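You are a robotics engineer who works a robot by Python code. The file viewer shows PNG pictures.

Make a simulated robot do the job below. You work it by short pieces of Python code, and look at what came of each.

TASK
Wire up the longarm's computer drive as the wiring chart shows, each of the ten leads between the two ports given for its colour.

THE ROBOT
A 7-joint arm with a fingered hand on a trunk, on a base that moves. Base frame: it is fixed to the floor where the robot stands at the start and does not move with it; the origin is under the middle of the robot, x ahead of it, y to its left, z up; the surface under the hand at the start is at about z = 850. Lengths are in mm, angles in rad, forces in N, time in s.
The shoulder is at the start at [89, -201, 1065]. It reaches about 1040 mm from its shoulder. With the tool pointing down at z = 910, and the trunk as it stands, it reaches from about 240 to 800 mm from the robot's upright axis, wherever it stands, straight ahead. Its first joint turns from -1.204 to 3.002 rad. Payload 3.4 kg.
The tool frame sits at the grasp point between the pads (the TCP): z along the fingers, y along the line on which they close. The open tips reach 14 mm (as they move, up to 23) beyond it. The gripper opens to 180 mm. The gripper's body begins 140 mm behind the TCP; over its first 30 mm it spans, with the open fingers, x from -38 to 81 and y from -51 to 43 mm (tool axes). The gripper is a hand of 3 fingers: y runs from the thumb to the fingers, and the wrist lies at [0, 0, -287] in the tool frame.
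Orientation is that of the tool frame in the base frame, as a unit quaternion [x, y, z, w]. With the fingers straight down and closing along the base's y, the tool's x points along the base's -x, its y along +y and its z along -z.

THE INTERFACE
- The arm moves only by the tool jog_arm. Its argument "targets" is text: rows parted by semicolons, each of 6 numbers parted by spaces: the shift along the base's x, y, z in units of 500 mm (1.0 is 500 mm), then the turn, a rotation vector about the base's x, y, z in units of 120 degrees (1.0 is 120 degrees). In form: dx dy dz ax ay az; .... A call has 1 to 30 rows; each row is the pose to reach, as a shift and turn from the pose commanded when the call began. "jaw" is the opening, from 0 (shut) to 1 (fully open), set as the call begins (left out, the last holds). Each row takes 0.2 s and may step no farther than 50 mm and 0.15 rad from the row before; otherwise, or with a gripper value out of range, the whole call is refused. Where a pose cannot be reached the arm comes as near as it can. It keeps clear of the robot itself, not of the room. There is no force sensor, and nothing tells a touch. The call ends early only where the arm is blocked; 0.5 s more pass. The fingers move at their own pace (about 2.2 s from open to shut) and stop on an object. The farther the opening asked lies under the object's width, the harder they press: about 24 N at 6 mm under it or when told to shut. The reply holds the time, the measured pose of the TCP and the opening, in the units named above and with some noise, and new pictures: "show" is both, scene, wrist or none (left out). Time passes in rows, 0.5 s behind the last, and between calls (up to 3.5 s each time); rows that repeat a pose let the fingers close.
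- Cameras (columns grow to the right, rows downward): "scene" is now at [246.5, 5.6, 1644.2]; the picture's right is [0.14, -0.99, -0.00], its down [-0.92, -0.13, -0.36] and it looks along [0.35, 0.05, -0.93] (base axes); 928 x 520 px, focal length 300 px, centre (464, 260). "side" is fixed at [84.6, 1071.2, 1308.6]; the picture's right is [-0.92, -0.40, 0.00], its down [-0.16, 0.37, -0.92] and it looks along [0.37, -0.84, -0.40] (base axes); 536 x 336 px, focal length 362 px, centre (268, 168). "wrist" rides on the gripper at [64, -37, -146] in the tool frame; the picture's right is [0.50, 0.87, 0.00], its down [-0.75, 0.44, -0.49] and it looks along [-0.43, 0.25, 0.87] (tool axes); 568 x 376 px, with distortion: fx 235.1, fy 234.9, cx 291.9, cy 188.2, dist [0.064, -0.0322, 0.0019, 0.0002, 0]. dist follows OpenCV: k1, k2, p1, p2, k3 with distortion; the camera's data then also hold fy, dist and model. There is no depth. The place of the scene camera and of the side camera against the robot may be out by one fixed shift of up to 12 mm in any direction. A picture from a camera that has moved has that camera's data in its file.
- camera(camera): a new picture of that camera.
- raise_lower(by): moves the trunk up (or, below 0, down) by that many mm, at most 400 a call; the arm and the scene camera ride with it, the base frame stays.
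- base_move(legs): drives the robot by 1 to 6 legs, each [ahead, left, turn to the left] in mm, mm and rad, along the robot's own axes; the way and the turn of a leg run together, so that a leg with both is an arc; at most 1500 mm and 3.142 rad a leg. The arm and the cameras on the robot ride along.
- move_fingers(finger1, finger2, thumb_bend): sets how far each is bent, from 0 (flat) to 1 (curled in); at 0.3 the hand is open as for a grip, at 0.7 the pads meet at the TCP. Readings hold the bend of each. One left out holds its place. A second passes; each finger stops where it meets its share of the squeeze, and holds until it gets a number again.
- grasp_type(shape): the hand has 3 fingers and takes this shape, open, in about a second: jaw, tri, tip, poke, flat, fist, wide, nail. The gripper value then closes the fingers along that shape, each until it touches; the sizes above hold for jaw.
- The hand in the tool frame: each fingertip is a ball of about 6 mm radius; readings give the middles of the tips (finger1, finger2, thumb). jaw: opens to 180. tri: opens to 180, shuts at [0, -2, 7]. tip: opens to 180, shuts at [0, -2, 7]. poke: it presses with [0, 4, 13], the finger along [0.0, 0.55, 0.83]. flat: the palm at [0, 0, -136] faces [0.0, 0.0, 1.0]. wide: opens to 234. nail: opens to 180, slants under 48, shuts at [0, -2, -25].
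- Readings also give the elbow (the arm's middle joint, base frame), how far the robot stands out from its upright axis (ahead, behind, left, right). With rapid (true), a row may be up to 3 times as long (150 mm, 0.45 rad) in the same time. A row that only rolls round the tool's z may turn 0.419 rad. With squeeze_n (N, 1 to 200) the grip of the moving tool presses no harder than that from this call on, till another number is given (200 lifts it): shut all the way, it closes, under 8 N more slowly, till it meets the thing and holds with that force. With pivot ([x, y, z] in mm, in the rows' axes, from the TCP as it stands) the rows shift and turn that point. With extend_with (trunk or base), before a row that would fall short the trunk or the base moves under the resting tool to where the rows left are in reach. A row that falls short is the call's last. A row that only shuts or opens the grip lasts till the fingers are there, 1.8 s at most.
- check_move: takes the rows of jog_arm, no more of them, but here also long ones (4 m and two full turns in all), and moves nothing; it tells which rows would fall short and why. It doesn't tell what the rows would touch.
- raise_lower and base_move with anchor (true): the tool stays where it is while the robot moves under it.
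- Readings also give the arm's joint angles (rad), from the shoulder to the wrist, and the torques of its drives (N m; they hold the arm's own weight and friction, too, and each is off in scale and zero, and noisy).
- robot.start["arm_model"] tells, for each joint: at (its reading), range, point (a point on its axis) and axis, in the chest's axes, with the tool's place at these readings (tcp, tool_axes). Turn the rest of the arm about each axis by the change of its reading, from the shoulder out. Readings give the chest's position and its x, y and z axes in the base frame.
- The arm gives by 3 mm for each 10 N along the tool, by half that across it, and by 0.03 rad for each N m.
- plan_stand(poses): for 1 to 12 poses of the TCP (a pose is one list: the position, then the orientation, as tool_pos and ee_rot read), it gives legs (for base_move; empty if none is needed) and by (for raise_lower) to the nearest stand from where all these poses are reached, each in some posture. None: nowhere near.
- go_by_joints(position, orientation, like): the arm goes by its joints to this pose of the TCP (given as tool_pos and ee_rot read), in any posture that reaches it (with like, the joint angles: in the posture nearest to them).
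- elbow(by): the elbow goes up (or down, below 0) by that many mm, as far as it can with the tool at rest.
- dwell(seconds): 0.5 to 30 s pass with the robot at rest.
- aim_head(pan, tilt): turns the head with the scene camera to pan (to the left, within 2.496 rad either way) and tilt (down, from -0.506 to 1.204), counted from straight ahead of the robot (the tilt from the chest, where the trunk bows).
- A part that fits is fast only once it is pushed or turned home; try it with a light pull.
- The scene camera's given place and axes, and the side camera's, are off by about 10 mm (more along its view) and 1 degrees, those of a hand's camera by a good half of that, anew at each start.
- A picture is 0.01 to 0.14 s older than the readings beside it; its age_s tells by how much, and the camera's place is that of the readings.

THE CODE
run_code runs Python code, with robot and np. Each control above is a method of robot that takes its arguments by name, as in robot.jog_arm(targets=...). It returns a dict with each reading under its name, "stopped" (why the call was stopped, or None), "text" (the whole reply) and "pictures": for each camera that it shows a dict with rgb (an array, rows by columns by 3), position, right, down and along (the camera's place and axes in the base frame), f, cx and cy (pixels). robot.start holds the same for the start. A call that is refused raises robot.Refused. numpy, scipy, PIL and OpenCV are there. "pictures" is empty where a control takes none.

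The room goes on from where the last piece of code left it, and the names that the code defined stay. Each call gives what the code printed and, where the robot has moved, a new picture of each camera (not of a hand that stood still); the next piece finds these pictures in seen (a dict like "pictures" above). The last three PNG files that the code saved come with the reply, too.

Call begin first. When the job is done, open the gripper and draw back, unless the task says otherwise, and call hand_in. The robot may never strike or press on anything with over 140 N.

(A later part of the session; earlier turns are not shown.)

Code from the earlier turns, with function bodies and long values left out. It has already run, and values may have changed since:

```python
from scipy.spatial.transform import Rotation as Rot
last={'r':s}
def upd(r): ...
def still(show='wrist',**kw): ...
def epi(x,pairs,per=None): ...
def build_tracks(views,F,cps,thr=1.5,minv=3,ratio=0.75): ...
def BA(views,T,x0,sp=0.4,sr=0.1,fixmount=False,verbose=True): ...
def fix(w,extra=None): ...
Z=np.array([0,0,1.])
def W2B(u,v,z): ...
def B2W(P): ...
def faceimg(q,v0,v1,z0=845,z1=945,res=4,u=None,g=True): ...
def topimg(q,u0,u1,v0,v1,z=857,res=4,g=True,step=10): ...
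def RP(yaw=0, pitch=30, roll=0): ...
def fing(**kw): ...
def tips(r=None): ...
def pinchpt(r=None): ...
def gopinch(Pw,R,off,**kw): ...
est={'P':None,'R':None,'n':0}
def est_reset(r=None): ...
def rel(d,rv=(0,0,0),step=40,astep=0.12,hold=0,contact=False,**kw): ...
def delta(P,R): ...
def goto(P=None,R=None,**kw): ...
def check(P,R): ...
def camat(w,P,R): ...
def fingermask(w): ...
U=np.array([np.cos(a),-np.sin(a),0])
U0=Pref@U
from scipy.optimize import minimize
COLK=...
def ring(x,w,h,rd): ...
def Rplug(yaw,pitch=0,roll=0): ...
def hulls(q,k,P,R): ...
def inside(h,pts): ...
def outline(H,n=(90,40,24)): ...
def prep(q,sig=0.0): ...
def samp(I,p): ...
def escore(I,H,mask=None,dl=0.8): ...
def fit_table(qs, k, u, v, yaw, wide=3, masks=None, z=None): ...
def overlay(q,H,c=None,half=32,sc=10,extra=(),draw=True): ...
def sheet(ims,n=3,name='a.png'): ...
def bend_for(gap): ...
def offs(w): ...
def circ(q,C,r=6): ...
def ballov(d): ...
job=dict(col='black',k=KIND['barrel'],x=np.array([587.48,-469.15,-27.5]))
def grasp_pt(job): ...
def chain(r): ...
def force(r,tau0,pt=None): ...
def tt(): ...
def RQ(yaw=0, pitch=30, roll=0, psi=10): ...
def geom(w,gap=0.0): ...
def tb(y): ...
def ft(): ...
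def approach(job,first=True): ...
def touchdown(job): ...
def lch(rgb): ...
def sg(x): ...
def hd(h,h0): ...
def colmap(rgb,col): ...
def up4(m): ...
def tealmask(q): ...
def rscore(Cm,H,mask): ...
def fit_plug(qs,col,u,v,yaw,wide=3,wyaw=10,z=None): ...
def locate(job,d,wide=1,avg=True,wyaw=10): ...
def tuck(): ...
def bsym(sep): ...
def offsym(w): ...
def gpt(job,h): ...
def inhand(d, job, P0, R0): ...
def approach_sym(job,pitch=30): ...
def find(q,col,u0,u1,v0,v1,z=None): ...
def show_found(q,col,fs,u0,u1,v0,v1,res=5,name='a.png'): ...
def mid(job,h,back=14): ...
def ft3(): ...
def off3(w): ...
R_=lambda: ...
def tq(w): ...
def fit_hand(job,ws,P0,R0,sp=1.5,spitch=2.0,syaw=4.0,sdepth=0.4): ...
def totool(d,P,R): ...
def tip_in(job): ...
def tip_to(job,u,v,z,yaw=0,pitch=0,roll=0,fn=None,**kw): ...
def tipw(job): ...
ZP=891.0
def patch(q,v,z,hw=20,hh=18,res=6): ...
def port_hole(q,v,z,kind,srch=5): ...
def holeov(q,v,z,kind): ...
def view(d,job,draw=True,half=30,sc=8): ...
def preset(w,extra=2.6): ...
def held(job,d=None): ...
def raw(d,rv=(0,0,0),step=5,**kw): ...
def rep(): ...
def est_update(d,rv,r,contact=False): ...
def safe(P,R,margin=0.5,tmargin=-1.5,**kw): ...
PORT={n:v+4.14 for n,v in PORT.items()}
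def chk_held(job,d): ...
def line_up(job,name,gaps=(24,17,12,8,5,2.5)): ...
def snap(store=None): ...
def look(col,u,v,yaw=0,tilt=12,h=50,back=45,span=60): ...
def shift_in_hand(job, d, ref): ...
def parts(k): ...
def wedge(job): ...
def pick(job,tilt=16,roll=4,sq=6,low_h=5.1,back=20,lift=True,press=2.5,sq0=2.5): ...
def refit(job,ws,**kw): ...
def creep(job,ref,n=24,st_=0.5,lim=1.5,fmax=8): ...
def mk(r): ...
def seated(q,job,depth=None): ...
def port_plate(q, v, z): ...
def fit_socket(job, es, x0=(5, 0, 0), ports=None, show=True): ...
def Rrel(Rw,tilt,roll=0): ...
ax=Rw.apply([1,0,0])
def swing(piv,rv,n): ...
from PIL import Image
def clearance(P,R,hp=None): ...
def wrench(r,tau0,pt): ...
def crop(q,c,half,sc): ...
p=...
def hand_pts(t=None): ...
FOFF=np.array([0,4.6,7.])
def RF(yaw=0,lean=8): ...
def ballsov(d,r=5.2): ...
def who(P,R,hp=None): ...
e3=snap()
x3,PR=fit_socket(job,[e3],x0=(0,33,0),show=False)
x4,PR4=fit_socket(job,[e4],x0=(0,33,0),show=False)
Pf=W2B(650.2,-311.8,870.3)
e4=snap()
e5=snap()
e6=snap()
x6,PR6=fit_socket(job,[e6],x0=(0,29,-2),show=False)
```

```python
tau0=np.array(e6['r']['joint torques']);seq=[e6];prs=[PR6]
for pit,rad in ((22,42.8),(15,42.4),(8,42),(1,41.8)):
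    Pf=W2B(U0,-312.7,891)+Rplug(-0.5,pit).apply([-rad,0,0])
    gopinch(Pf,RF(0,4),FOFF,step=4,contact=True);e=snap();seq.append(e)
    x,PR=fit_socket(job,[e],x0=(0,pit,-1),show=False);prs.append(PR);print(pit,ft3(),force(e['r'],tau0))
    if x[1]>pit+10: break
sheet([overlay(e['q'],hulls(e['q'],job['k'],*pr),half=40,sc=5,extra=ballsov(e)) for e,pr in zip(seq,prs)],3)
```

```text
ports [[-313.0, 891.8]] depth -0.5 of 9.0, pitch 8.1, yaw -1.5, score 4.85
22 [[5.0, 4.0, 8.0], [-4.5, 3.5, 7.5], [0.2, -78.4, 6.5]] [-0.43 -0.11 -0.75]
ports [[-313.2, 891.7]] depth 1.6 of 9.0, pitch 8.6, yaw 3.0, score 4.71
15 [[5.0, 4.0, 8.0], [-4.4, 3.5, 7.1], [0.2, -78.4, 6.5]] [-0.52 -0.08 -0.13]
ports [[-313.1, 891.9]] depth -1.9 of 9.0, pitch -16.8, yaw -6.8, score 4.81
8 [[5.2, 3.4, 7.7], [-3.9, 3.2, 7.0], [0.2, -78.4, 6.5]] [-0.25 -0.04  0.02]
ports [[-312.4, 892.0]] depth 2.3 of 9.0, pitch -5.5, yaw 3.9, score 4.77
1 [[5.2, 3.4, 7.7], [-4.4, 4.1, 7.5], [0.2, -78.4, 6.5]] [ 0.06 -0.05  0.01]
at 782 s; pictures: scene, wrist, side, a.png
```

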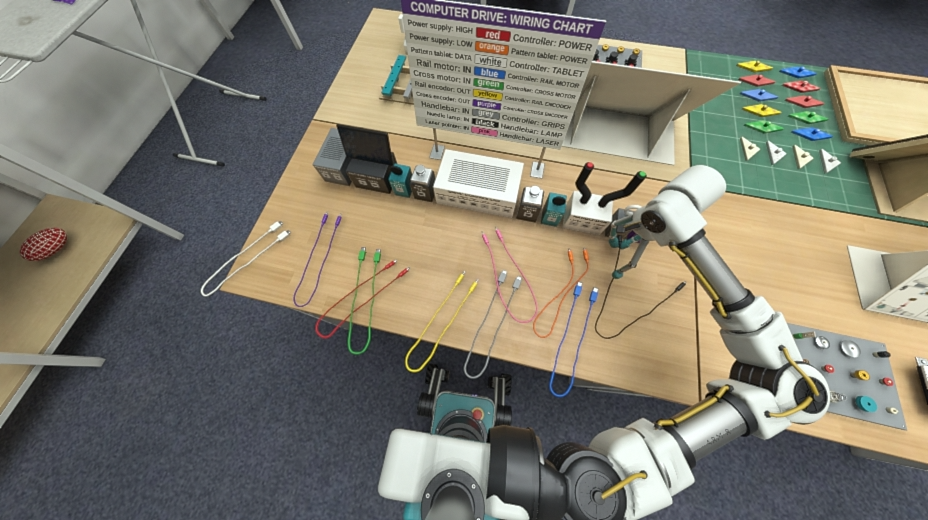

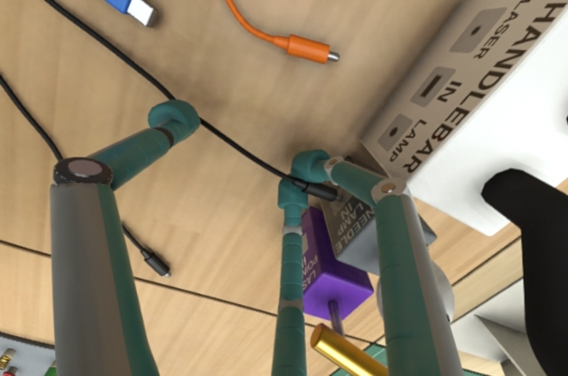

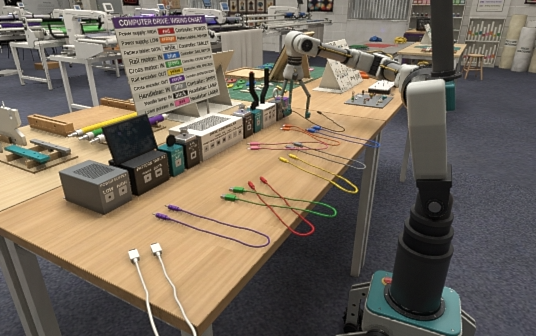

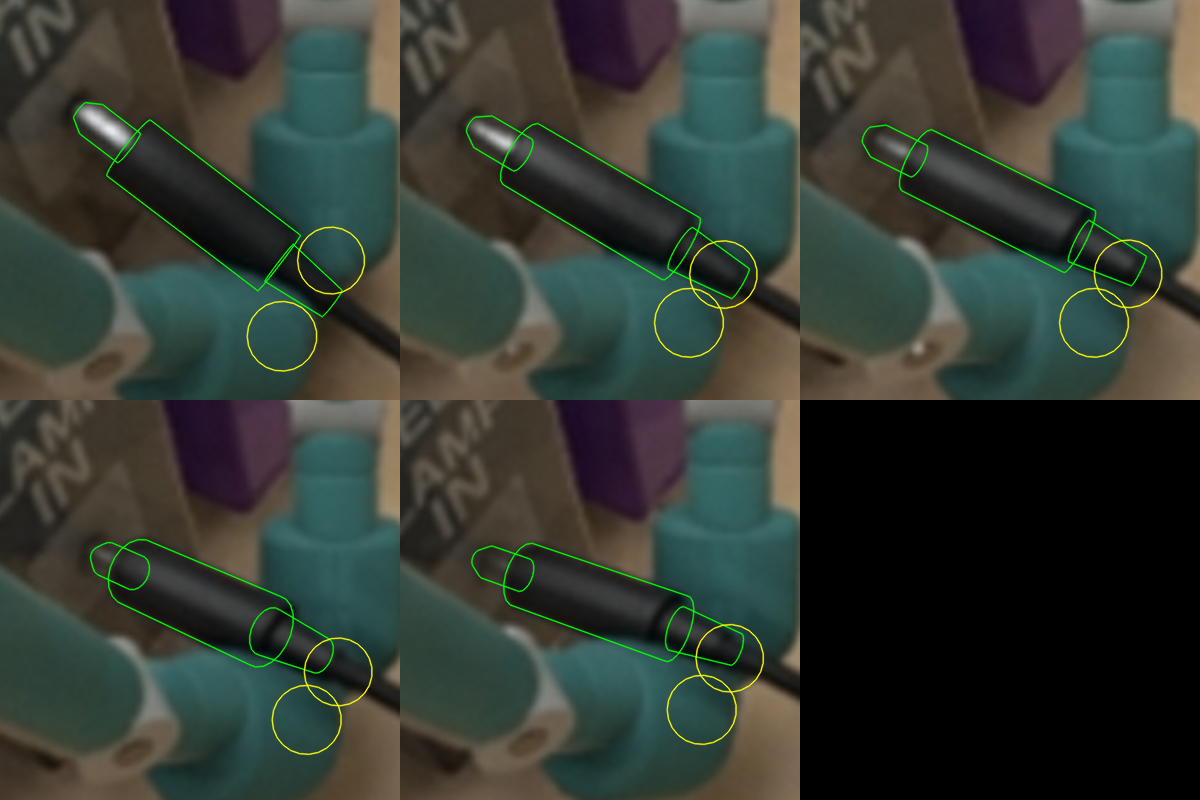

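```python
still('none',squeeze_n=200)
gopinch(W2B(U0-41.8,-312.4,883.6),RF(0,4),FOFF,step=4,contact=True);e=snap();seq=[e];tau0=np.array(e['r']['joint torques'])
x,PR=fit_socket(job,[e],x0=(0,0,0),show=False);prs=[PR];dep=x[0]
for i in range(11):
    rel(U*1.0,contact=True);e=snap();seq.append(e);f=force(e['r'],tau0)
    x,PR=fit_socket(job,[e],x0=(dep,0,0),show=False);prs.append(PR);dep=x[0]
    print(i,ft3()[:2],f,who(est['P'],est['R'])[:2])
    if abs(f[0])>14 or abs(x[1])>22: break
sheet([overlay(e['q'],hulls(e['q'],job['k'],*pr),c=(312,188),half=36,sc=5,draw=False) for e,pr in zip(seq,prs)],4)
```

```text
ports [[-313.4, 892.1]] depth 1.0 of 9.0, pitch -0.6, yaw -0.7, score 4.80
ports [[-313.0, 892.2]] depth 1.1 of 9.0, pitch -2.8, yaw -1.4, score 4.78
0 [[5.2, 3.4, 7.7], [-4.2, 2.7, 6.8]] [-0.84  0.09 -0.61] (68, 14.1)
ports [[-313.2, 892.5]] depth 0.5 of 9.0, pitch -6.8, yaw -3.8, score 4.81
1 [[5.2, 3.4, 7.7], [-4.2, 2.7, 6.8]] [-1.34  0.38 -0.85] (68, 13.2)
ports [[-312.2, 892.3]] depth 0.5 of 9.0, pitch -7.6, yaw -2.0, score 4.87
2 [[4.8, 2.1, 8.4], [-4.2, 2.7, 6.8]] [-2.32  0.41  0.25] (68, 12.2)
ports [[-312.1, 892.9]] depth 0.9 of 9.0, pitch -8.0, yaw -2.7, score 4.96
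3 [[4.8, 2.1, 8.4], [-3.5, 1.8, 7.2]] [-2.17  0.24 -1.4 ] (68, 11.2)
ports [[-312.4, 892.6]] depth 2.2 of 9.0, pitch -1.8, yaw -0.4, score 4.77
4 [[6.0, 1.9, 7.9], [-3.5, 1.8, 7.2]] [-2.94  0.46 -0.67] (68, 10.2)
ports [[-313.8, 891.6]] depth -0.3 of 9.0, pitch -19.1, yaw -7.5, score 4.72
5 [[5.2, 2.4, 8.6], [-3.5, 3.0, 7.3]] [ 0.67  0.   -1.62] (68, 9.3)
ports [[-313.3, 891.5]] depth 1.0 of 9.0, pitch -14.3, yaw -4.0, score 4.76
6 [[5.2, 2.4, 8.6], [-3.5, 3.0, 7.3]] [ 0.06 -0.1  -1.03] (68, 8.3)
ports [[-313.1, 892.2]] depth 0.2 of 9.0, pitch -17.7, yaw -5.9, score 4.79
7 [[4.5, 3.1, 7.6], [-3.5, 3.0, 7.3]] [ 0.05  0.1  -0.45] (68, 7.3)
ports [[-313.3, 891.4]] depth 2.4 of 9.0, pitch -8.7, yaw -0.2, score 4.94
8 [[4.5, 3.1, 7.6], [-3.5, 3.0, 7.3]] [ 0.02  0.   -1.38] (68, 6.3)
ports [[-312.9, 891.6]] depth 2.2 of 9.0, pitch -9.9, yaw -0.2, score 4.72
9 [[4.5, 3.1, 7.6], [-3.5, 3.0, 7.3]] [-0.27  0.12 -0.13] (68, 5.4)
ports [[-312.6, 892.0]] depth 1.8 of 9.0, pitch -13.1, yaw -1.7, score 4.86
10 [[4.5, 3.1, 7.6], [-3.5, 3.0, 7.3]] [ 0.05  0.06 -1.4 ] (68, 4.4)
at 793 s; pictures: scene, wrist, side, a.png
```

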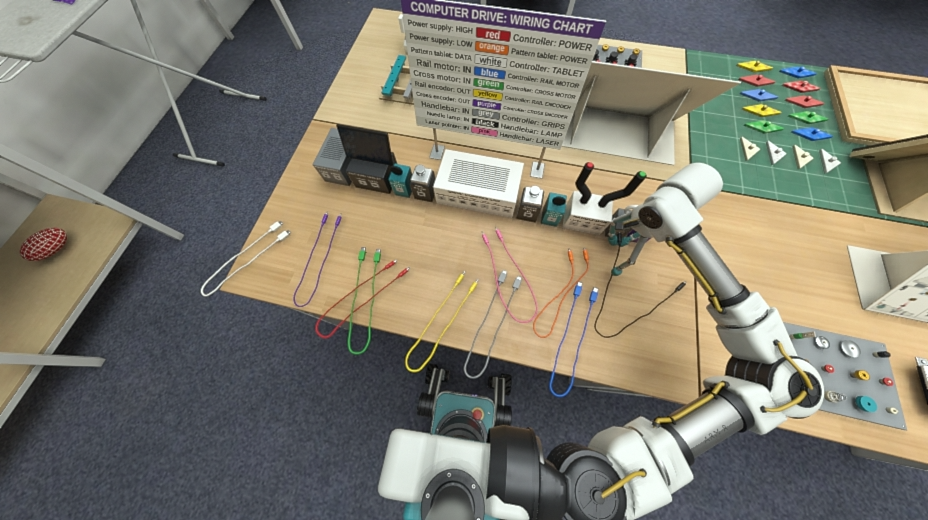

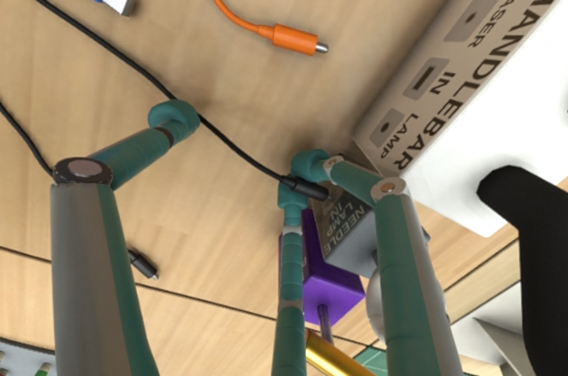

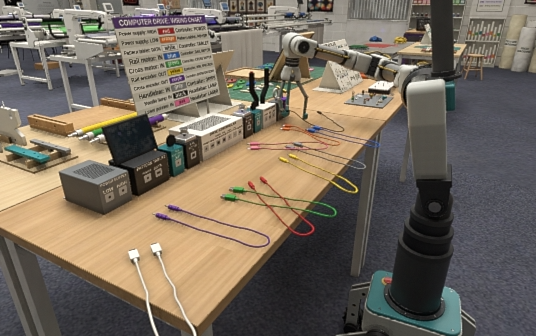

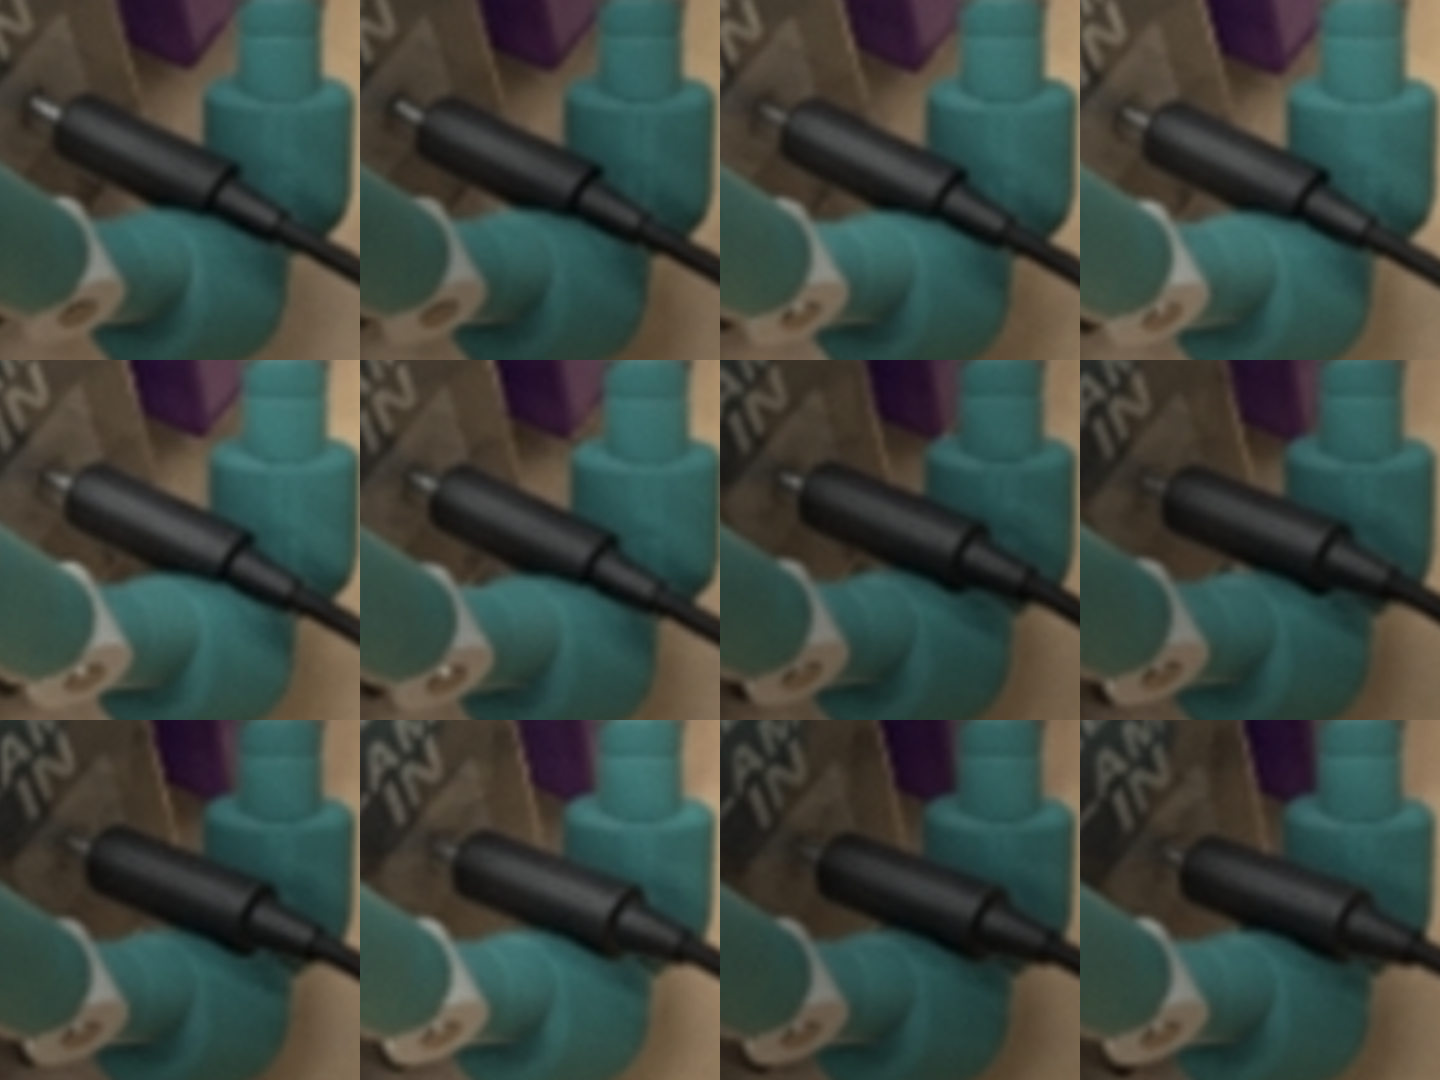

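```python
def fit_socket(job,es,x0=(5,0,0),ports=None,show=True,yaw=None,quiet=False):
    # depth of the tip, pitch, yaw; the tip stays on the port's axis
    k=job['k'];qs=[e['q'] for e in es];ports=ports or [port_plate(q,*job['port']) for q in qs]
    masks=[tealmask(q) for q in qs];Cs=[up4(colmap(q['rgb'],job['col'])) for q in qs];Is=[prep(q) for q in qs]
    def PR(x,p):
        R=Rplug(x[2]*2,x[1]*2);return W2B(U0,*p)+R.apply([x[0]-k['Lt'],0,0]),R
    def HH(x,q,p):
        H=hulls(q,k,*PR(x,p));H[1]=H[0].mean(0)+(H[1]-H[1].mean(0))*0.2;return H
    def f(x): return -np.mean([escore(I,HH(x,q,p),m,0.7)+1.5*rscore(C,HH(x,q,p),m) for q,I,C,m,p in zip(qs,Is,Cs,masks,ports)])+(0 if yaw is None else 0.1*(x[2]*2-yaw)**2)
    best=None
    for dd in (-3,0,3):
        x=np.array([x0[0]+dd,x0[1]/2,x0[2]/2.])
        r_=minimize(f,x,method='Nelder-Mead',options=dict(initial_simplex=x+np.vstack([np.zeros(3),np.eye(3)*1.2]),xatol=.03,fatol=1e-4))
        if best is None or r_.fun<best.fun: best=r_
    x=best.x
    if not quiet: print('ports',np.round(ports,1).tolist(),'depth %.1f of %.1f, pitch %.1f, yaw %.1f, score %.2f'%(x[0],k['Lt'],x[1]*2,x[2]*2,-best.fun))
    if show: sheet([overlay(q,hulls(q,k,*PR(x,p)),half=36,sc=7,extra=holeov(q,*p,COLK[job['col']])) for q,p in zip(qs,ports)],min(3,len(qs)))
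    return np.array([x[0],x[1]*2,x[2]*2]),PR(x,np.mean(ports,0))
job['port']=(-312.8,891.9)
seq=[];prs=[]
for u_,z_ in ((-37,880),(-41.5,878),(-42,875)):
    gopinch(W2B(U0+u_,-312.6,z_),RF(0,3),FOFF,step=3,contact=True);e=snap();seq.append(e)
    x,PR=fit_socket(job,[e],x0=(0,5,0),show=False,yaw=0);prs.append(PR)
sheet([overlay(e['q'],hulls(e['q'],job['k'],*pr),c=(312,188),half=36,sc=6,extra=ballsov(e)) for e,pr in zip(seq,prs)],3)
```

```text
ports [[-312.7, 890.5]] depth 1.4 of 9.0, pitch -5.7, yaw -0.0, score 4.73
ports [[-314.0, 890.1]] depth 2.1 of 9.0, pitch 4.4, yaw -0.1, score 4.61
ports [[-313.3, 891.1]] depth 1.3 of 9.0, pitch 9.5, yaw -0.1, score 4.77
at 796 s; pictures: scene, wrist, side, a.png
```

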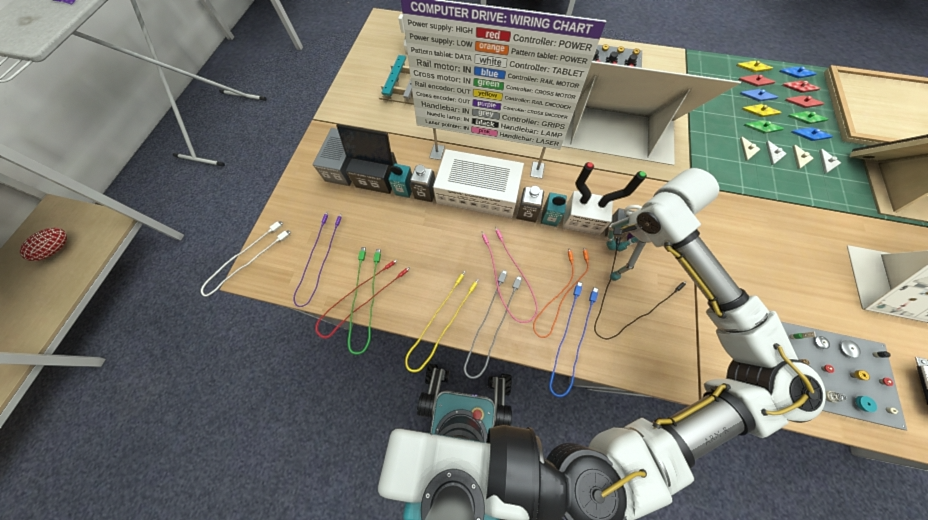

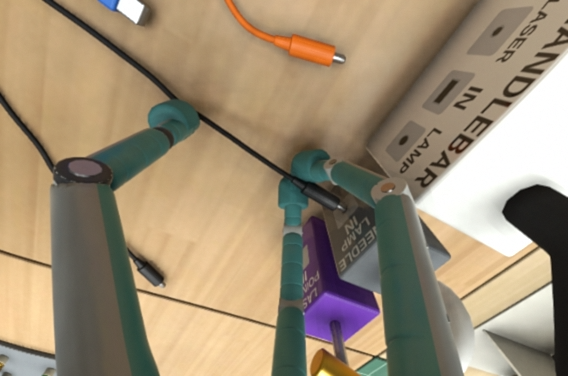

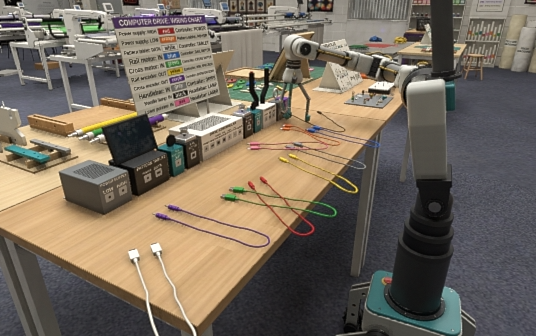

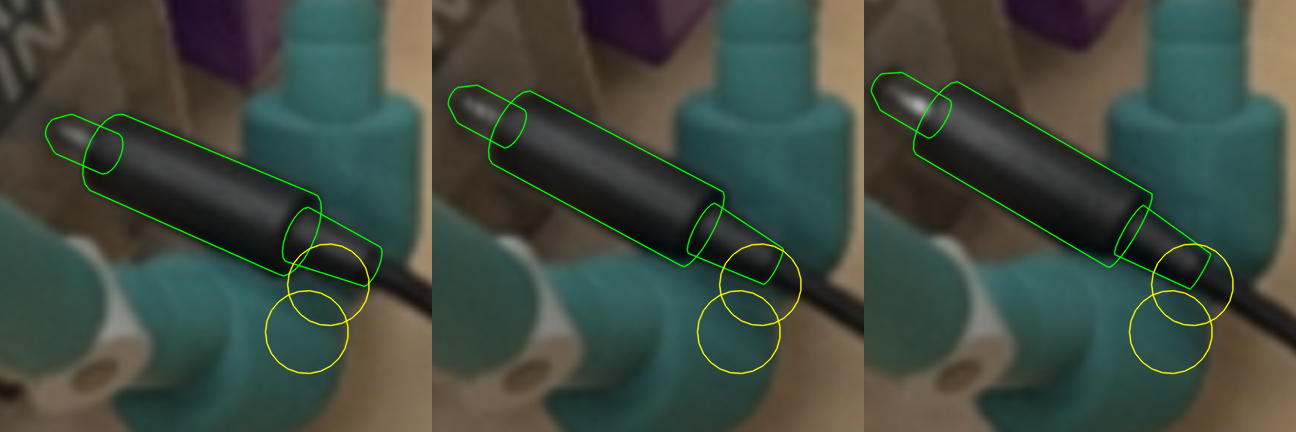

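```python
gopinch(W2B(U0-42,-312.6,873.5),RF(0,3),FOFF,step=3,contact=True);e=snap();seq=[e];tau0=np.array(e['r']['joint torques']);prs=[];dep=1;pit=11
for i in range(9):
    rel(U*1.0,contact=True);e=snap();seq.append(e);f=force(e['r'],tau0)
    x,PR=fit_socket(job,[e],x0=(dep,pit,0),show=False,yaw=0,quiet=True);prs.append(PR);dep,pit=x[:2]
    print(i,ft3()[:2],'F',f,'depth,pitch',x[:2],who(est['P'],est['R'])[:2])
    if abs(f[0])>14 or pit<4: break
sheet([overlay(e['q'],[],c=(312,190),half=36,sc=5,draw=False) for e in seq],4)
```

```text
0 [[4.5, 3.1, 7.6], [-2.4, 4.0, 7.1]] F [-0.98 -0.19 -0.31] depth,pitch [ 0.94 11.6 ] (68, 8.6)
1 [[4.5, 3.1, 7.6], [-3.9, 3.9, 7.0]] F [-1.32 -0.12 -0.89] depth,pitch [ 1.04 11.78] (68, 7.6)
2 [[5.7, 2.2, 8.6], [-3.9, 3.9, 7.0]] F [-1.73  0.1  -0.3 ] depth,pitch [ 0.97 14.41] (68, 6.6)
3 [[5.7, 2.2, 8.6], [-3.9, 3.9, 7.0]] F [-2.02  0.25 -1.4 ] depth,pitch [ 1.55 14.6 ] (68, 5.6)
4 [[4.9, 3.7, 7.5], [-3.2, 4.0, 7.3]] F [-0.22 -0.1  -0.99] depth,pitch [ 1.36 10.12] (68, 4.6)
5 [[4.9, 3.7, 7.5], [-3.2, 4.0, 7.3]] F [-0.28 -0.2  -1.02] depth,pitch [1.15 9.44] (68, 3.6)
6 [[4.9, 3.7, 7.5], [-3.2, 4.0, 7.3]] F [-0.39 -0.1  -0.4 ] depth,pitch [ 1.27 10.47] (68, 2.6)
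7 [[4.9, 3.7, 7.5], [-3.2, 4.0, 7.3]] F [-0.2  -0.14 -0.56] depth,pitch [ 0.83 11.85] (68, 1.6)
8 [[4.9, 3.7, 7.5], [-3.2, 4.0, 7.3]] F [-0.35 -0.18 -1.33] depth,pitch [ 0.79 11.45] (68, 0.7)
at 804 s; pictures: scene, wrist, side, a.png
```

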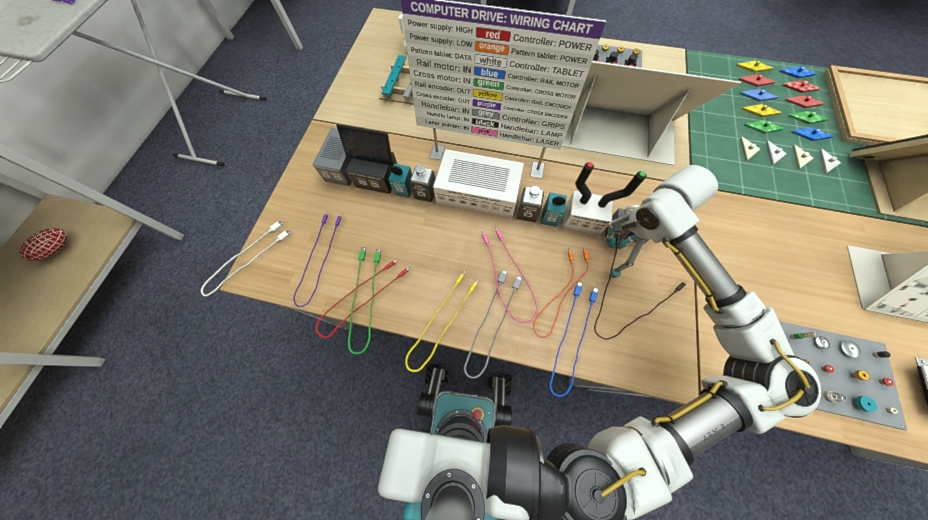

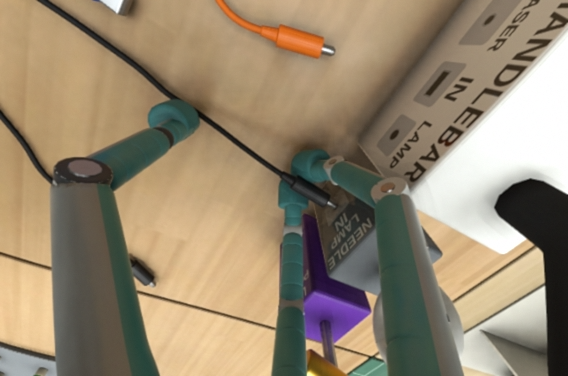

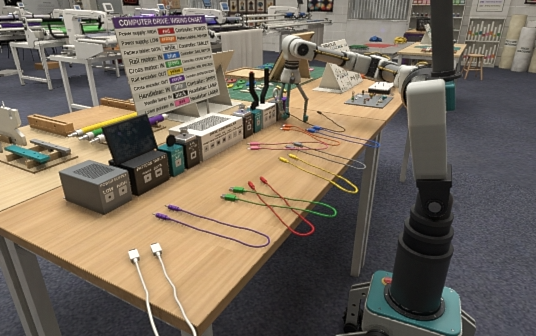

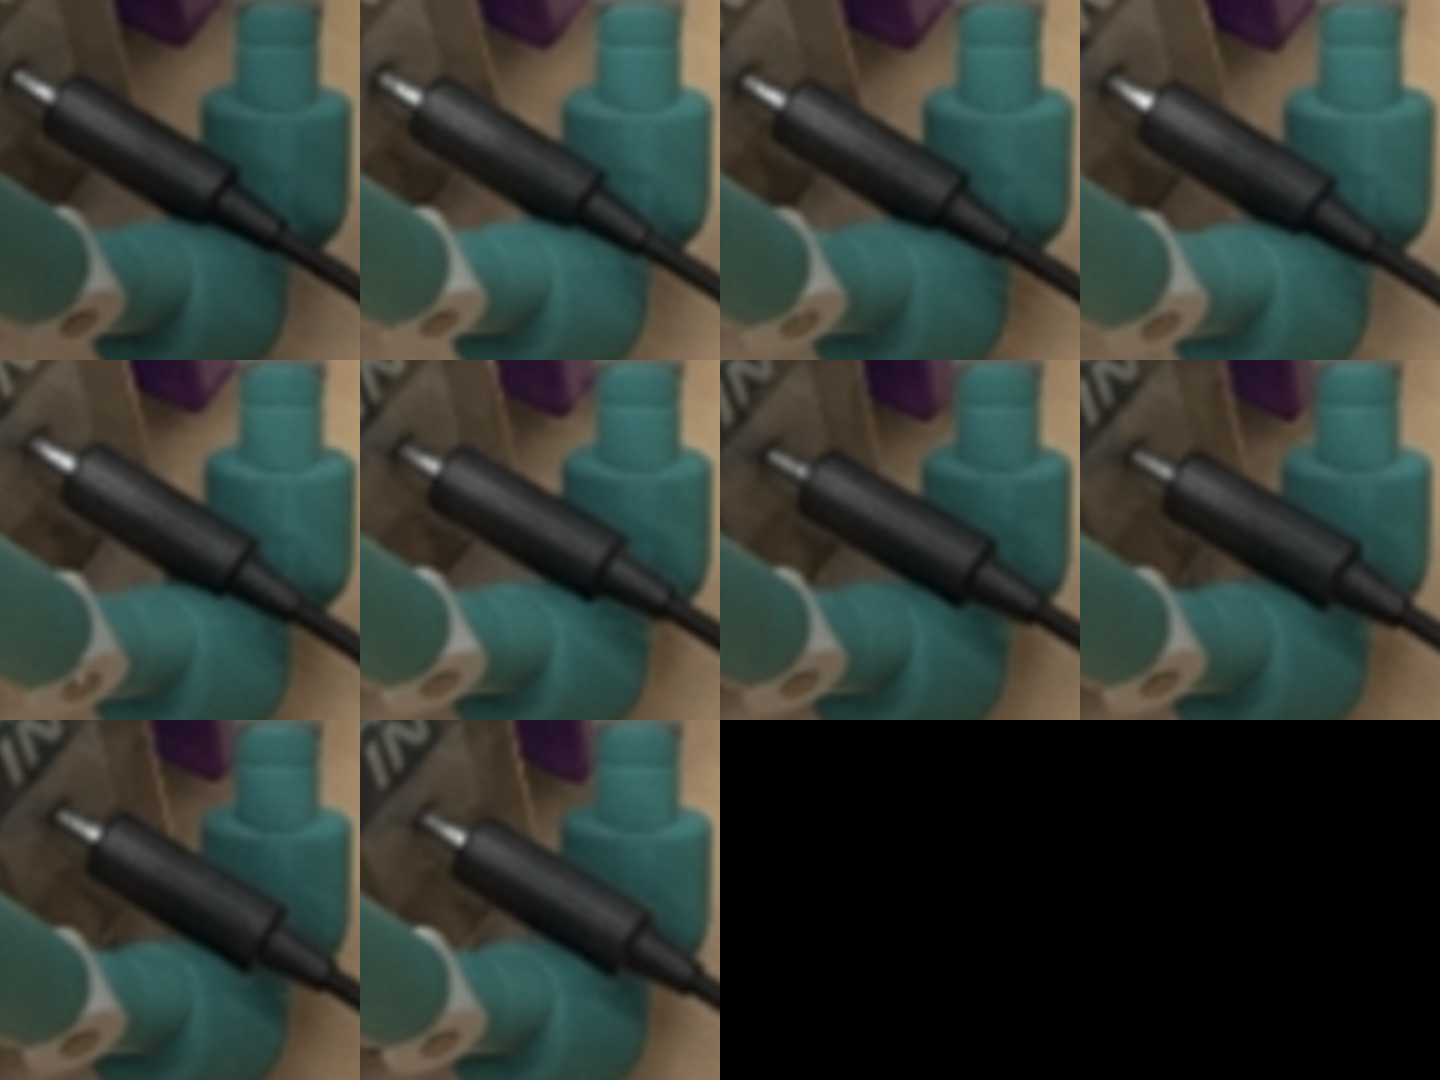

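```python
gopinch(W2B(U0-39,-312.6,868),RF(0,3),FOFF,step=3,contact=True)
gopinch(W2B(U0-41,-312.6,865),RF(0,2.5),FOFF,step=3,contact=True)
fing(finger1=0.685,finger2=0.685);fing(finger1=0.655,finger2=0.655);e=snap()
gopinch(W2B(U0-48,-312.6,895),RF(0,5),FOFF,step=10);e2=snap()
x,PR=fit_socket(job,[e,e2],x0=(0,29,0),yaw=-1)
def RC(yaw=0,beta=20,roll=0): return RQ(yaw,90-beta,0,-90)*Rot.from_euler('z',roll,degrees=True)
COFF=np.array([0,0,7.])
print([np.round(B2W(RC().apply(a)),2) for a in np.eye(3)])
for be,z_ in ((25,870),(12,891)):
    R=RC(0,be);P=W2B(U0-40,-312,z_)-R.apply(COFF);print(be,check(P,R))
    try:
        r=robot.plan_stand(poses=[list(P)+list(R.as_quat())]);print(r['text'])
    except Exception as ex: print(ex)
print(robot.start['arm_model'])
```

```text
ports [[-313.4, 891.2], [-313.7, 890.6]] depth -0.7 of 9.0, pitch 26.0, yaw -1.0, score 4.89
[array([ 0., -1., -0.]), array([-0.34,  0.  , -0.94]), array([ 0.94,  0.  , -0.34])]
25 every row is in reach
fingertips at the last pose, as now bent (base frame): [[611.0, -387.0, 862.0], [614.0, -357.0, 862.0], [649.0, -375.0, 941.0]]
legs: []
by: 0.0
12 every row is in reach
fingertips at the last pose, as now bent (base frame): [[613.0, -387.0, 882.0], [616.0, -357.0, 882.0], [632.0, -374.0, 967.0]]
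legs: []
by: 0.0
{'at': [2.54626, 0.20455, -1.372, 1.34076, 2.26439, -2.00905, -0.19862], 'range': [[-1.15192, 2.96706], [-0.40143, 2.56563], [-2.56563, 2.56563], [0.03491, 2.51327], [-2.86234, 2.86234], [-2.00713, 2.00713], [-3.00197, 3.00197]], 'point': [[15.3, -123.7, 0.1], [15.3, -198.6, 0.3], [78.2, -221.9, 94.2], [223.5, -245.4, 322.1], [249.2, -157.7, 396.8], [330.1, 44.0, 521.4], [343.2, 43.8, 468.0]], 'axis': [[-0.0005, -1.0, 0.0021], [0.8304, -0.0016, -0.5572], [0.5455, -0.2017, 0.8135], [-0.8365, -0.1919, 0.5133], [0.0732, 0.8892, 0.4517], [0.9524, -0.1968, 0.233], [0.237, -0.0033, -0.9715]], 'slides': [False, False, False, False, False, False, False], 'tcp': [398.2, 43.1, 242.4], 'tool_axes': [[-0.9715, -0.0006, -0.237], [0.0002, 1.0, -0.0034], [0.237, -0.0033, -0.9715]]}
at 810 s; pictures: scene, wrist, side, a.png
```

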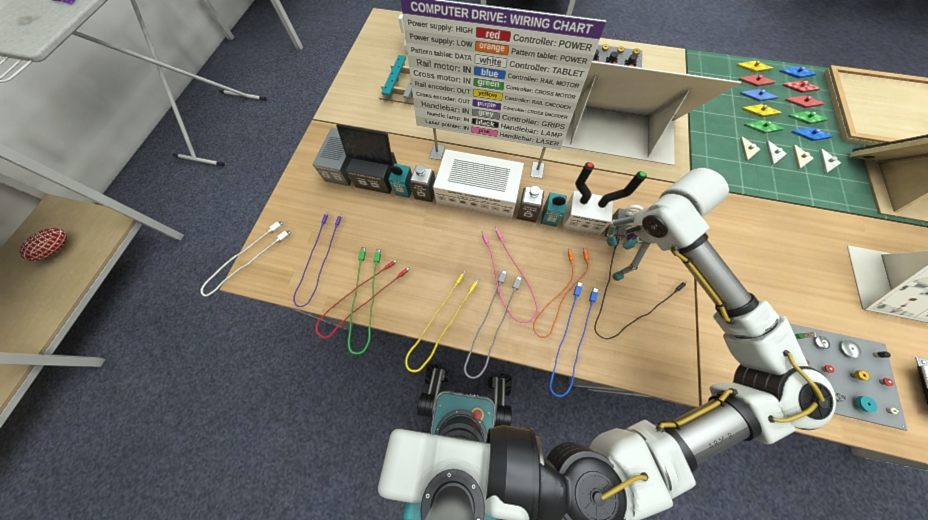

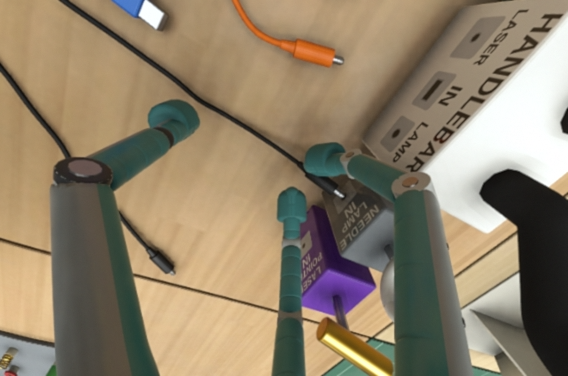

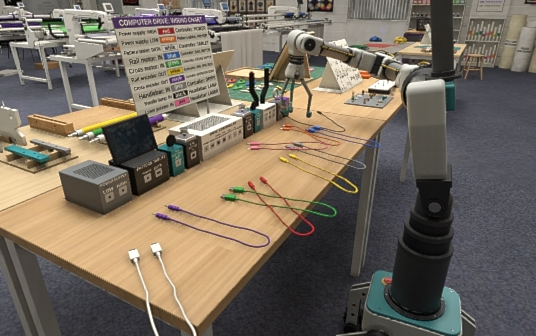

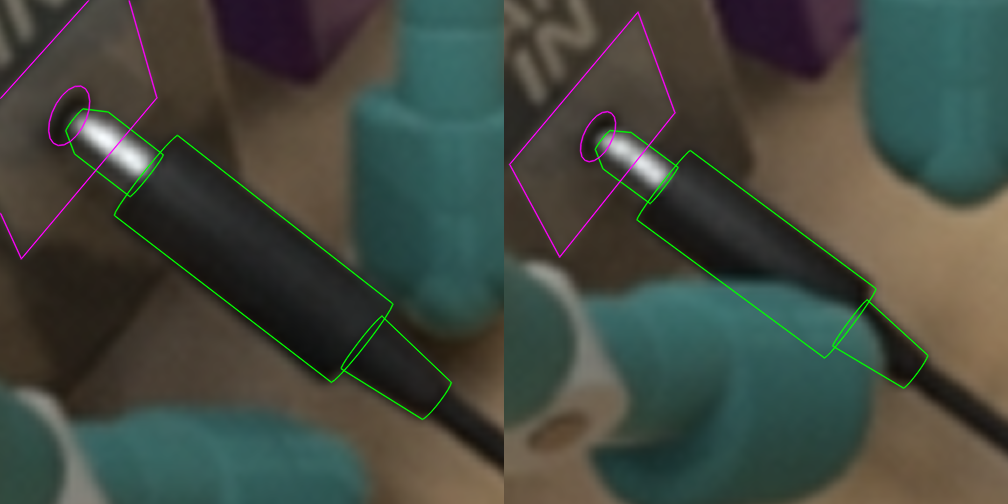

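```python
fing(finger1=0.64,finger2=0.64,thumb_bend=0.6)
gopinch(W2B(U0-130,-312,990),RF(0,5),COFF)
gopinch(W2B(U0-130,-312,990),RQ(0,15,0,-90),COFF);print(last['r']['joint angles'])
gopinch(W2B(U0-100,-312,970),RC(0,45),COFF);print(last['r']['joint angles'])
gopinch(W2B(U0-100,-312,960),RC(0,20),COFF);print(last['r']['joint angles'])
pts,ax,tcp=chain(last['r']);print(np.round(B2W(pts)),np.round(B2W(ax),2),np.round(B2W(tcp)));print(last['r']['text'])
p=robot.camera(camera='side')['pictures']['side'];Image.fromarray(p['rgb'][0:200,200:500]).resize((1200,800),Image.LANCZOS).save('s.png')
```

```text
[1.871, 1.318, -1.107, 2.239, 1.716, -1.857, -2.121]
Traceback (most recent call last):
  File "code96", line 4, in <module>
    gopinch(W2B(U0-100,-312,970),RC(0,45),COFF);print(last['r']['joint angles'])
    ~~~~~~~^^^^^^^^^^^^^^^^^^^^^^^^^^^^^^^^^^^^
  File "code20", line 6, in gopinch
    return safe(np.array(Pw)-R.apply(off),R,**kw)
  File "code53", line 48, in safe
    if 'every row is in reach' not in t: raise RuntimeError('unreachable: '+t)
                                         ^^^^^^^^^^^^^^^^^^^^^^^^^^^^^^^^^^^^^
RuntimeError: unreachable: would fall short: row 1 (row 1: joint 4 at its end (1 is at the shoulder); short by 8.0 mm and 0.14 rad; another posture of the arm reaches the last pose; with extend_with the robot looks for a place from which the rows are in reach)
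fingertips at the last pose, as now bent (base frame): [[548.0, -383.0, 963.0], [551.0, -349.0, 963.0], [577.0, -368.0, 990.0]]
at 818 s; pictures: scene, wrist, side
```

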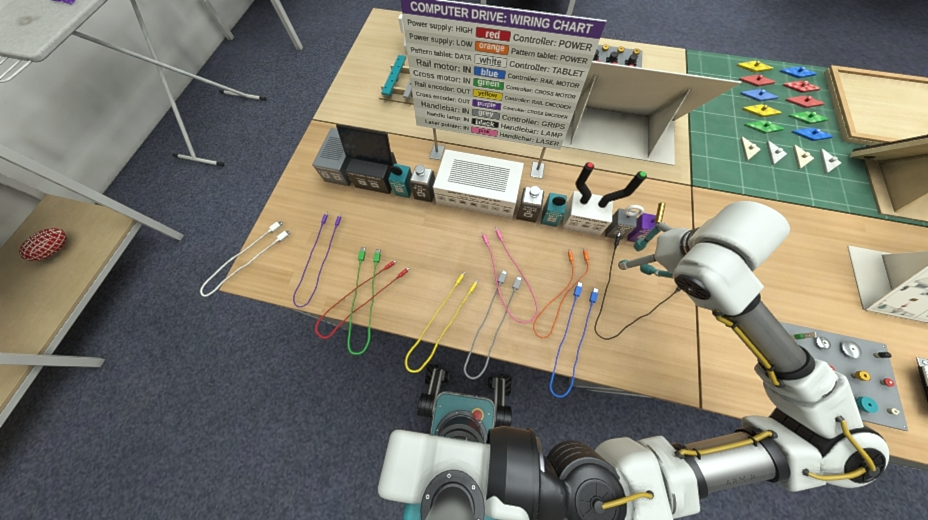

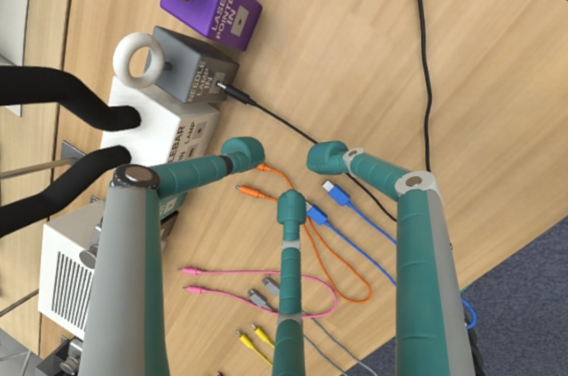

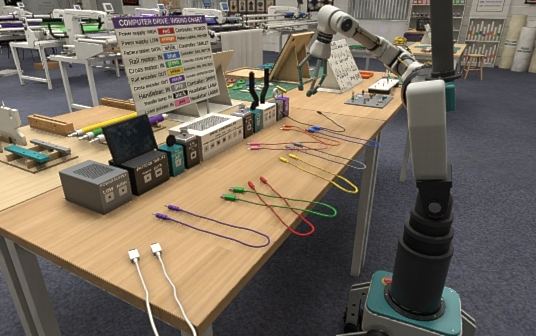

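```python
e0=snap()
r=upd(robot.base_move(legs=[[-140,0,0]]));print(r['text']);est_reset(r)
gopinch(W2B(U0-130,-312,990),RQ(0,15,0,-90),COFF);e1=snap()
for e in (e0,e1):
    print([np.round(port_plate(e['q'],PORT[n],ZP)-[PORT[n],ZP],1).tolist() for n in ('laserIN','lampIN','hbLAMP','hbIN')])
gopinch(W2B(U0-100,-312,970),RC(0,45),COFF);print(last['r']['joint angles'])
gopinch(W2B(U0-100,-312,960),RC(0,20),COFF);print(last['r']['joint angles'])
pts,ax,tcp=chain(last['r']);print(np.round(B2W(pts)),np.round(B2W(ax),2),np.round(B2W(tcp)));print(last['r']['text'])
p=robot.camera(camera='side')['pictures']['side'];Image.fromarray(p['rgb'][0:200,200:500]).resize((1200,800),Image.LANCZOS).save('s.png')
```

```text
time: 820.2
tool_pos: [386.9, -363.2, 996.0]
ee_rot: [-0.667, 0.734, -0.093, 0.087]
width: 27.5
shape: fingers
bend: [0.64, 0.64, 0.59]
fingertips: [[17.1, 9.6, 7.0], [-17.3, 9.8, 7.0], [-0.2, -28.2, 6.8]]
joint angles: [1.871, 1.319, -1.107, 2.241, 1.717, -1.857, -2.119]
joint torques: [13.27, -0.11, 7.33, -2.0, -1.17, -0.09, -0.02]
elbow: [62.5, -568.9, 1111.0]
trunk travel left (down, up): [-194.0, 349.0]
robot x, y, heading: [-138.3, -1.7, 0.001]
stands out: [584.0, 269.0, 238.0, 650.0]
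chest position: [-75.6, -5.8, 1087.4]
chest axes: [[0.9789, 0.0009, -0.2043], [0.0002, 1.0, 0.0055], [0.2043, -0.0055, 0.9789]]
head pan, tilt: [0.141, 1.201]
[[0.9, -6.3], [1.6, -6.5], [3.2, -1.8], [4.6, -1.0]]
[[1.4, -6.5], [1.8, -2.6], [3.5, -1.5], [4.8, -0.6]]
[1.593, 1.297, -1.204, 2.229, 0.97, -1.337, -2.1]
[1.274, 1.459, -1.321, 2.339, 0.112, -0.976, -1.639]
[[ -48. -135. 1085.]
 [ -41. -210. 1084.]
 [ -19. -323. 1078.]
 [  63. -580. 1055.]
 [ 151. -505. 1033.]
 [ 306. -310. 1063.]
 [ 358. -310. 1045.]] [[ 0.09 -1.   -0.  ]
 [-0.47 -0.04 -0.88]
 [ 0.19 -0.98 -0.06]
 [ 0.25 -0.01  0.97]
 [ 0.55  0.82 -0.13]
 [ 0.33 -0.07  0.94]
 [ 0.94 -0.   -0.34]] [ 577. -311.  967.]
time: 824.9
tool_pos: [549.5, -365.5, 963.5]
ee_rot: [-0.548, 0.607, -0.425, 0.388]
width: 27.5
shape: fingers
bend: [0.64, 0.64, 0.59]
fingertips: [[17.1, 9.6, 7.0], [-17.3, 9.8, 7.0], [-0.2, -28.2, 6.8]]
joint angles: [1.274, 1.459, -1.321, 2.339, 0.112, -0.976, -1.639]
joint torques: [10.59, 10.52, 7.59, 2.02, -1.29, 0.01, -0.02]
elbow: [9.2, -580.1, 1058.6]
joints allow a turn about the tool's z of: [4.712, -1.396]
trunk travel left (down, up): [-194.0, 349.0]
robot x, y, heading: [-138.3, -1.7, 0.001]
stands out: [714.0, 269.0, 238.0, 660.0]
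chest position: [-76.0, -6.3, 1088.2]
chest axes: [[0.9794, 0.0011, -0.2021], [0.0, 1.0, 0.0056], [0.2021, -0.0055, 0.9793]]
head pan, tilt: [0.141, 1.201]
at 825 s; pictures: scene, wrist, side, s.png
```

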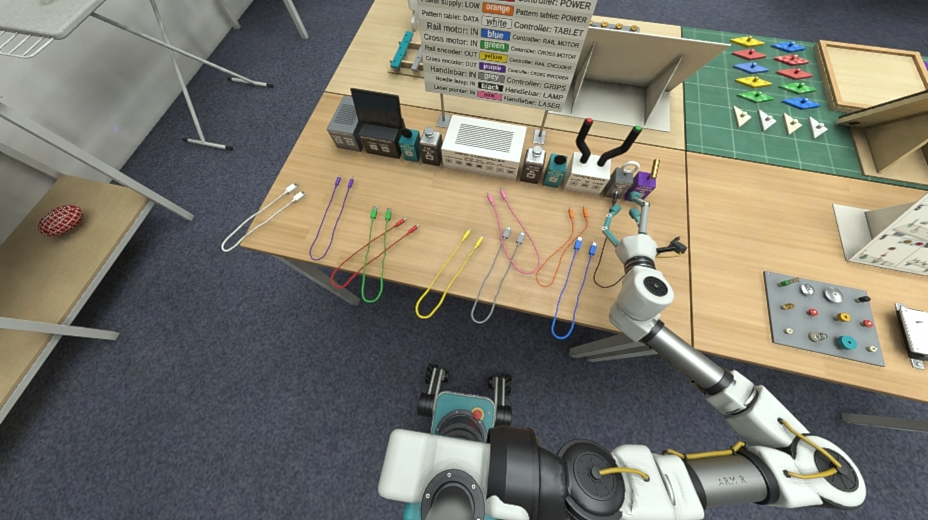

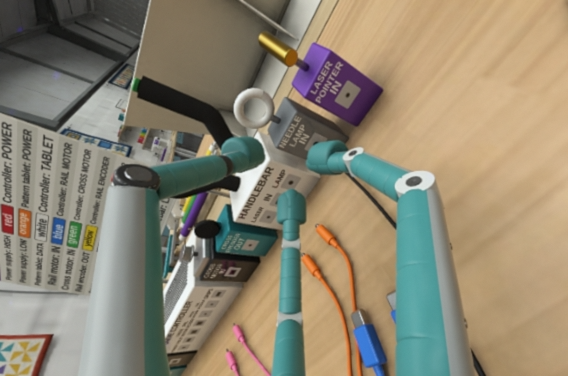

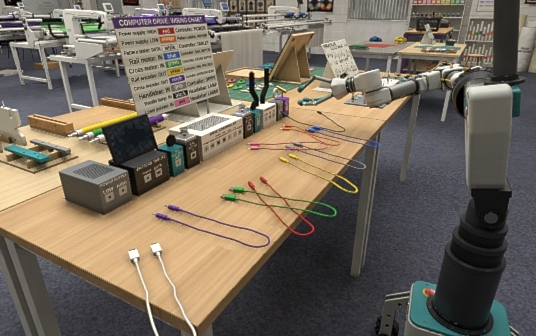

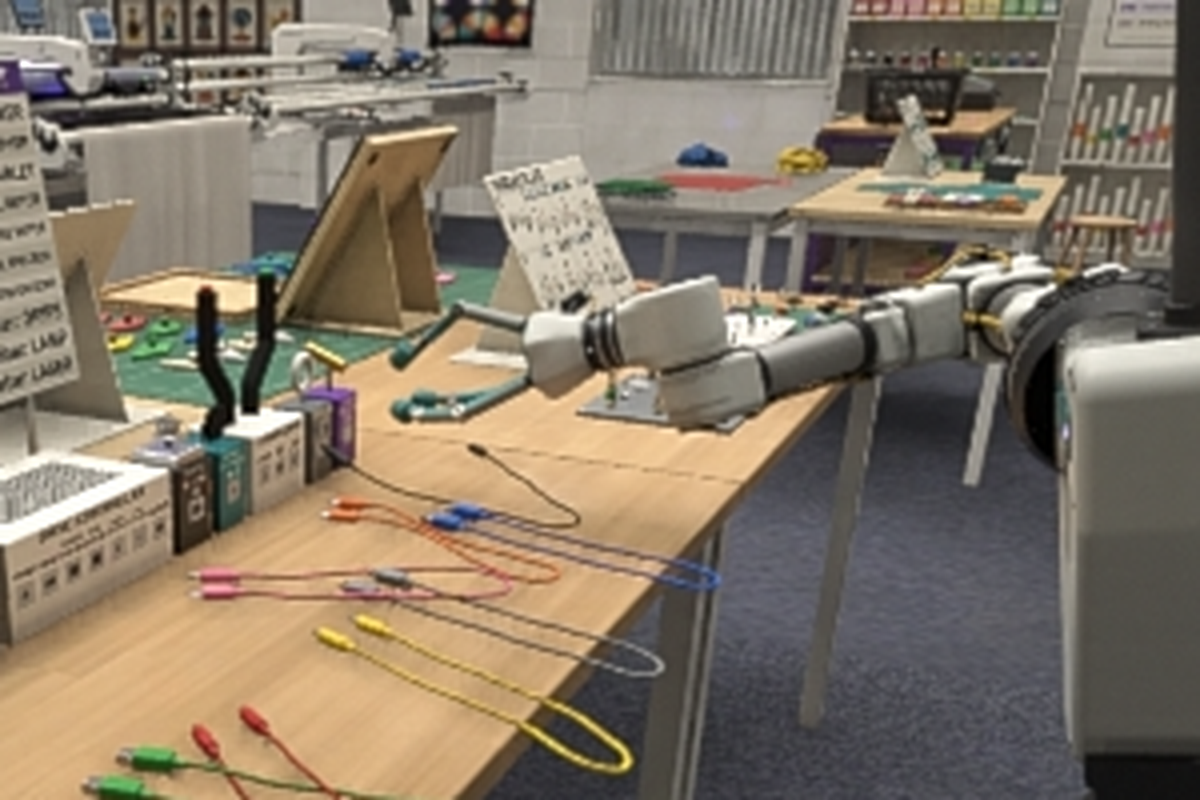

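```python
r=upd(robot.elbow(by=220));print(r['text']);est_reset(r)
pts,ax,tcp=chain(last['r']);print(np.round(B2W(pts)),np.round(B2W(ax),2),np.round(B2W(tcp)))
def sidepic(box=(200,0,500,200),sc=4,name='s.png'):
    p=robot.camera(camera='side')['pictures']['side'];im=Image.fromarray(p['rgb']).crop(box);im.resize((im.width*sc,im.height*sc),Image.LANCZOS).save(name)
sidepic()
```

```text
time: 827.0
tool_pos: [549.6, -365.7, 963.7]
ee_rot: [-0.548, 0.607, -0.425, 0.388]
width: 27.5
shape: fingers
bend: [0.64, 0.64, 0.59]
fingertips: [[17.1, 9.6, 7.0], [-17.3, 9.8, 7.0], [-0.2, -28.2, 6.8]]
joint angles: [1.604, 1.464, -1.682, 2.328, 0.086, -0.956, -1.585]
joint torques: [10.76, 4.65, 7.89, 2.18, -1.19, -0.12, -0.08]
elbow: [9.4, -581.1, 1073.6]
out of reach, approached as far as the arm can: row 1
trunk travel left (down, up): [-194.0, 349.0]
robot x, y, heading: [-138.3, -1.7, 0.001]
stands out: [714.0, 269.0, 238.0, 659.0]
chest position: [-77.9, -5.8, 1090.6]
chest axes: [[0.9804, 0.001, -0.1969], [0.0, 1.0, 0.0055], [0.1969, -0.0054, 0.9804]]
head pan, tilt: [0.141, 1.201]
[[ -50. -135. 1087.]
 [ -43. -209. 1087.]
 [ -20. -322. 1084.]
 [  64. -580. 1070.]
 [ 151. -506. 1044.]
 [ 306. -310. 1063.]
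 [ 358. -310. 1044.]] [[ 0.09 -1.   -0.  ]
 [-0.16 -0.01 -0.99]
 [ 0.2  -0.98 -0.02]
 [ 0.27  0.03  0.96]
 [ 0.55  0.82 -0.18]
 [ 0.33 -0.02  0.94]
 [ 0.94 -0.   -0.33]] [ 577. -310.  967.]
at 827 s; pictures: scene, wrist, side, s.png
```

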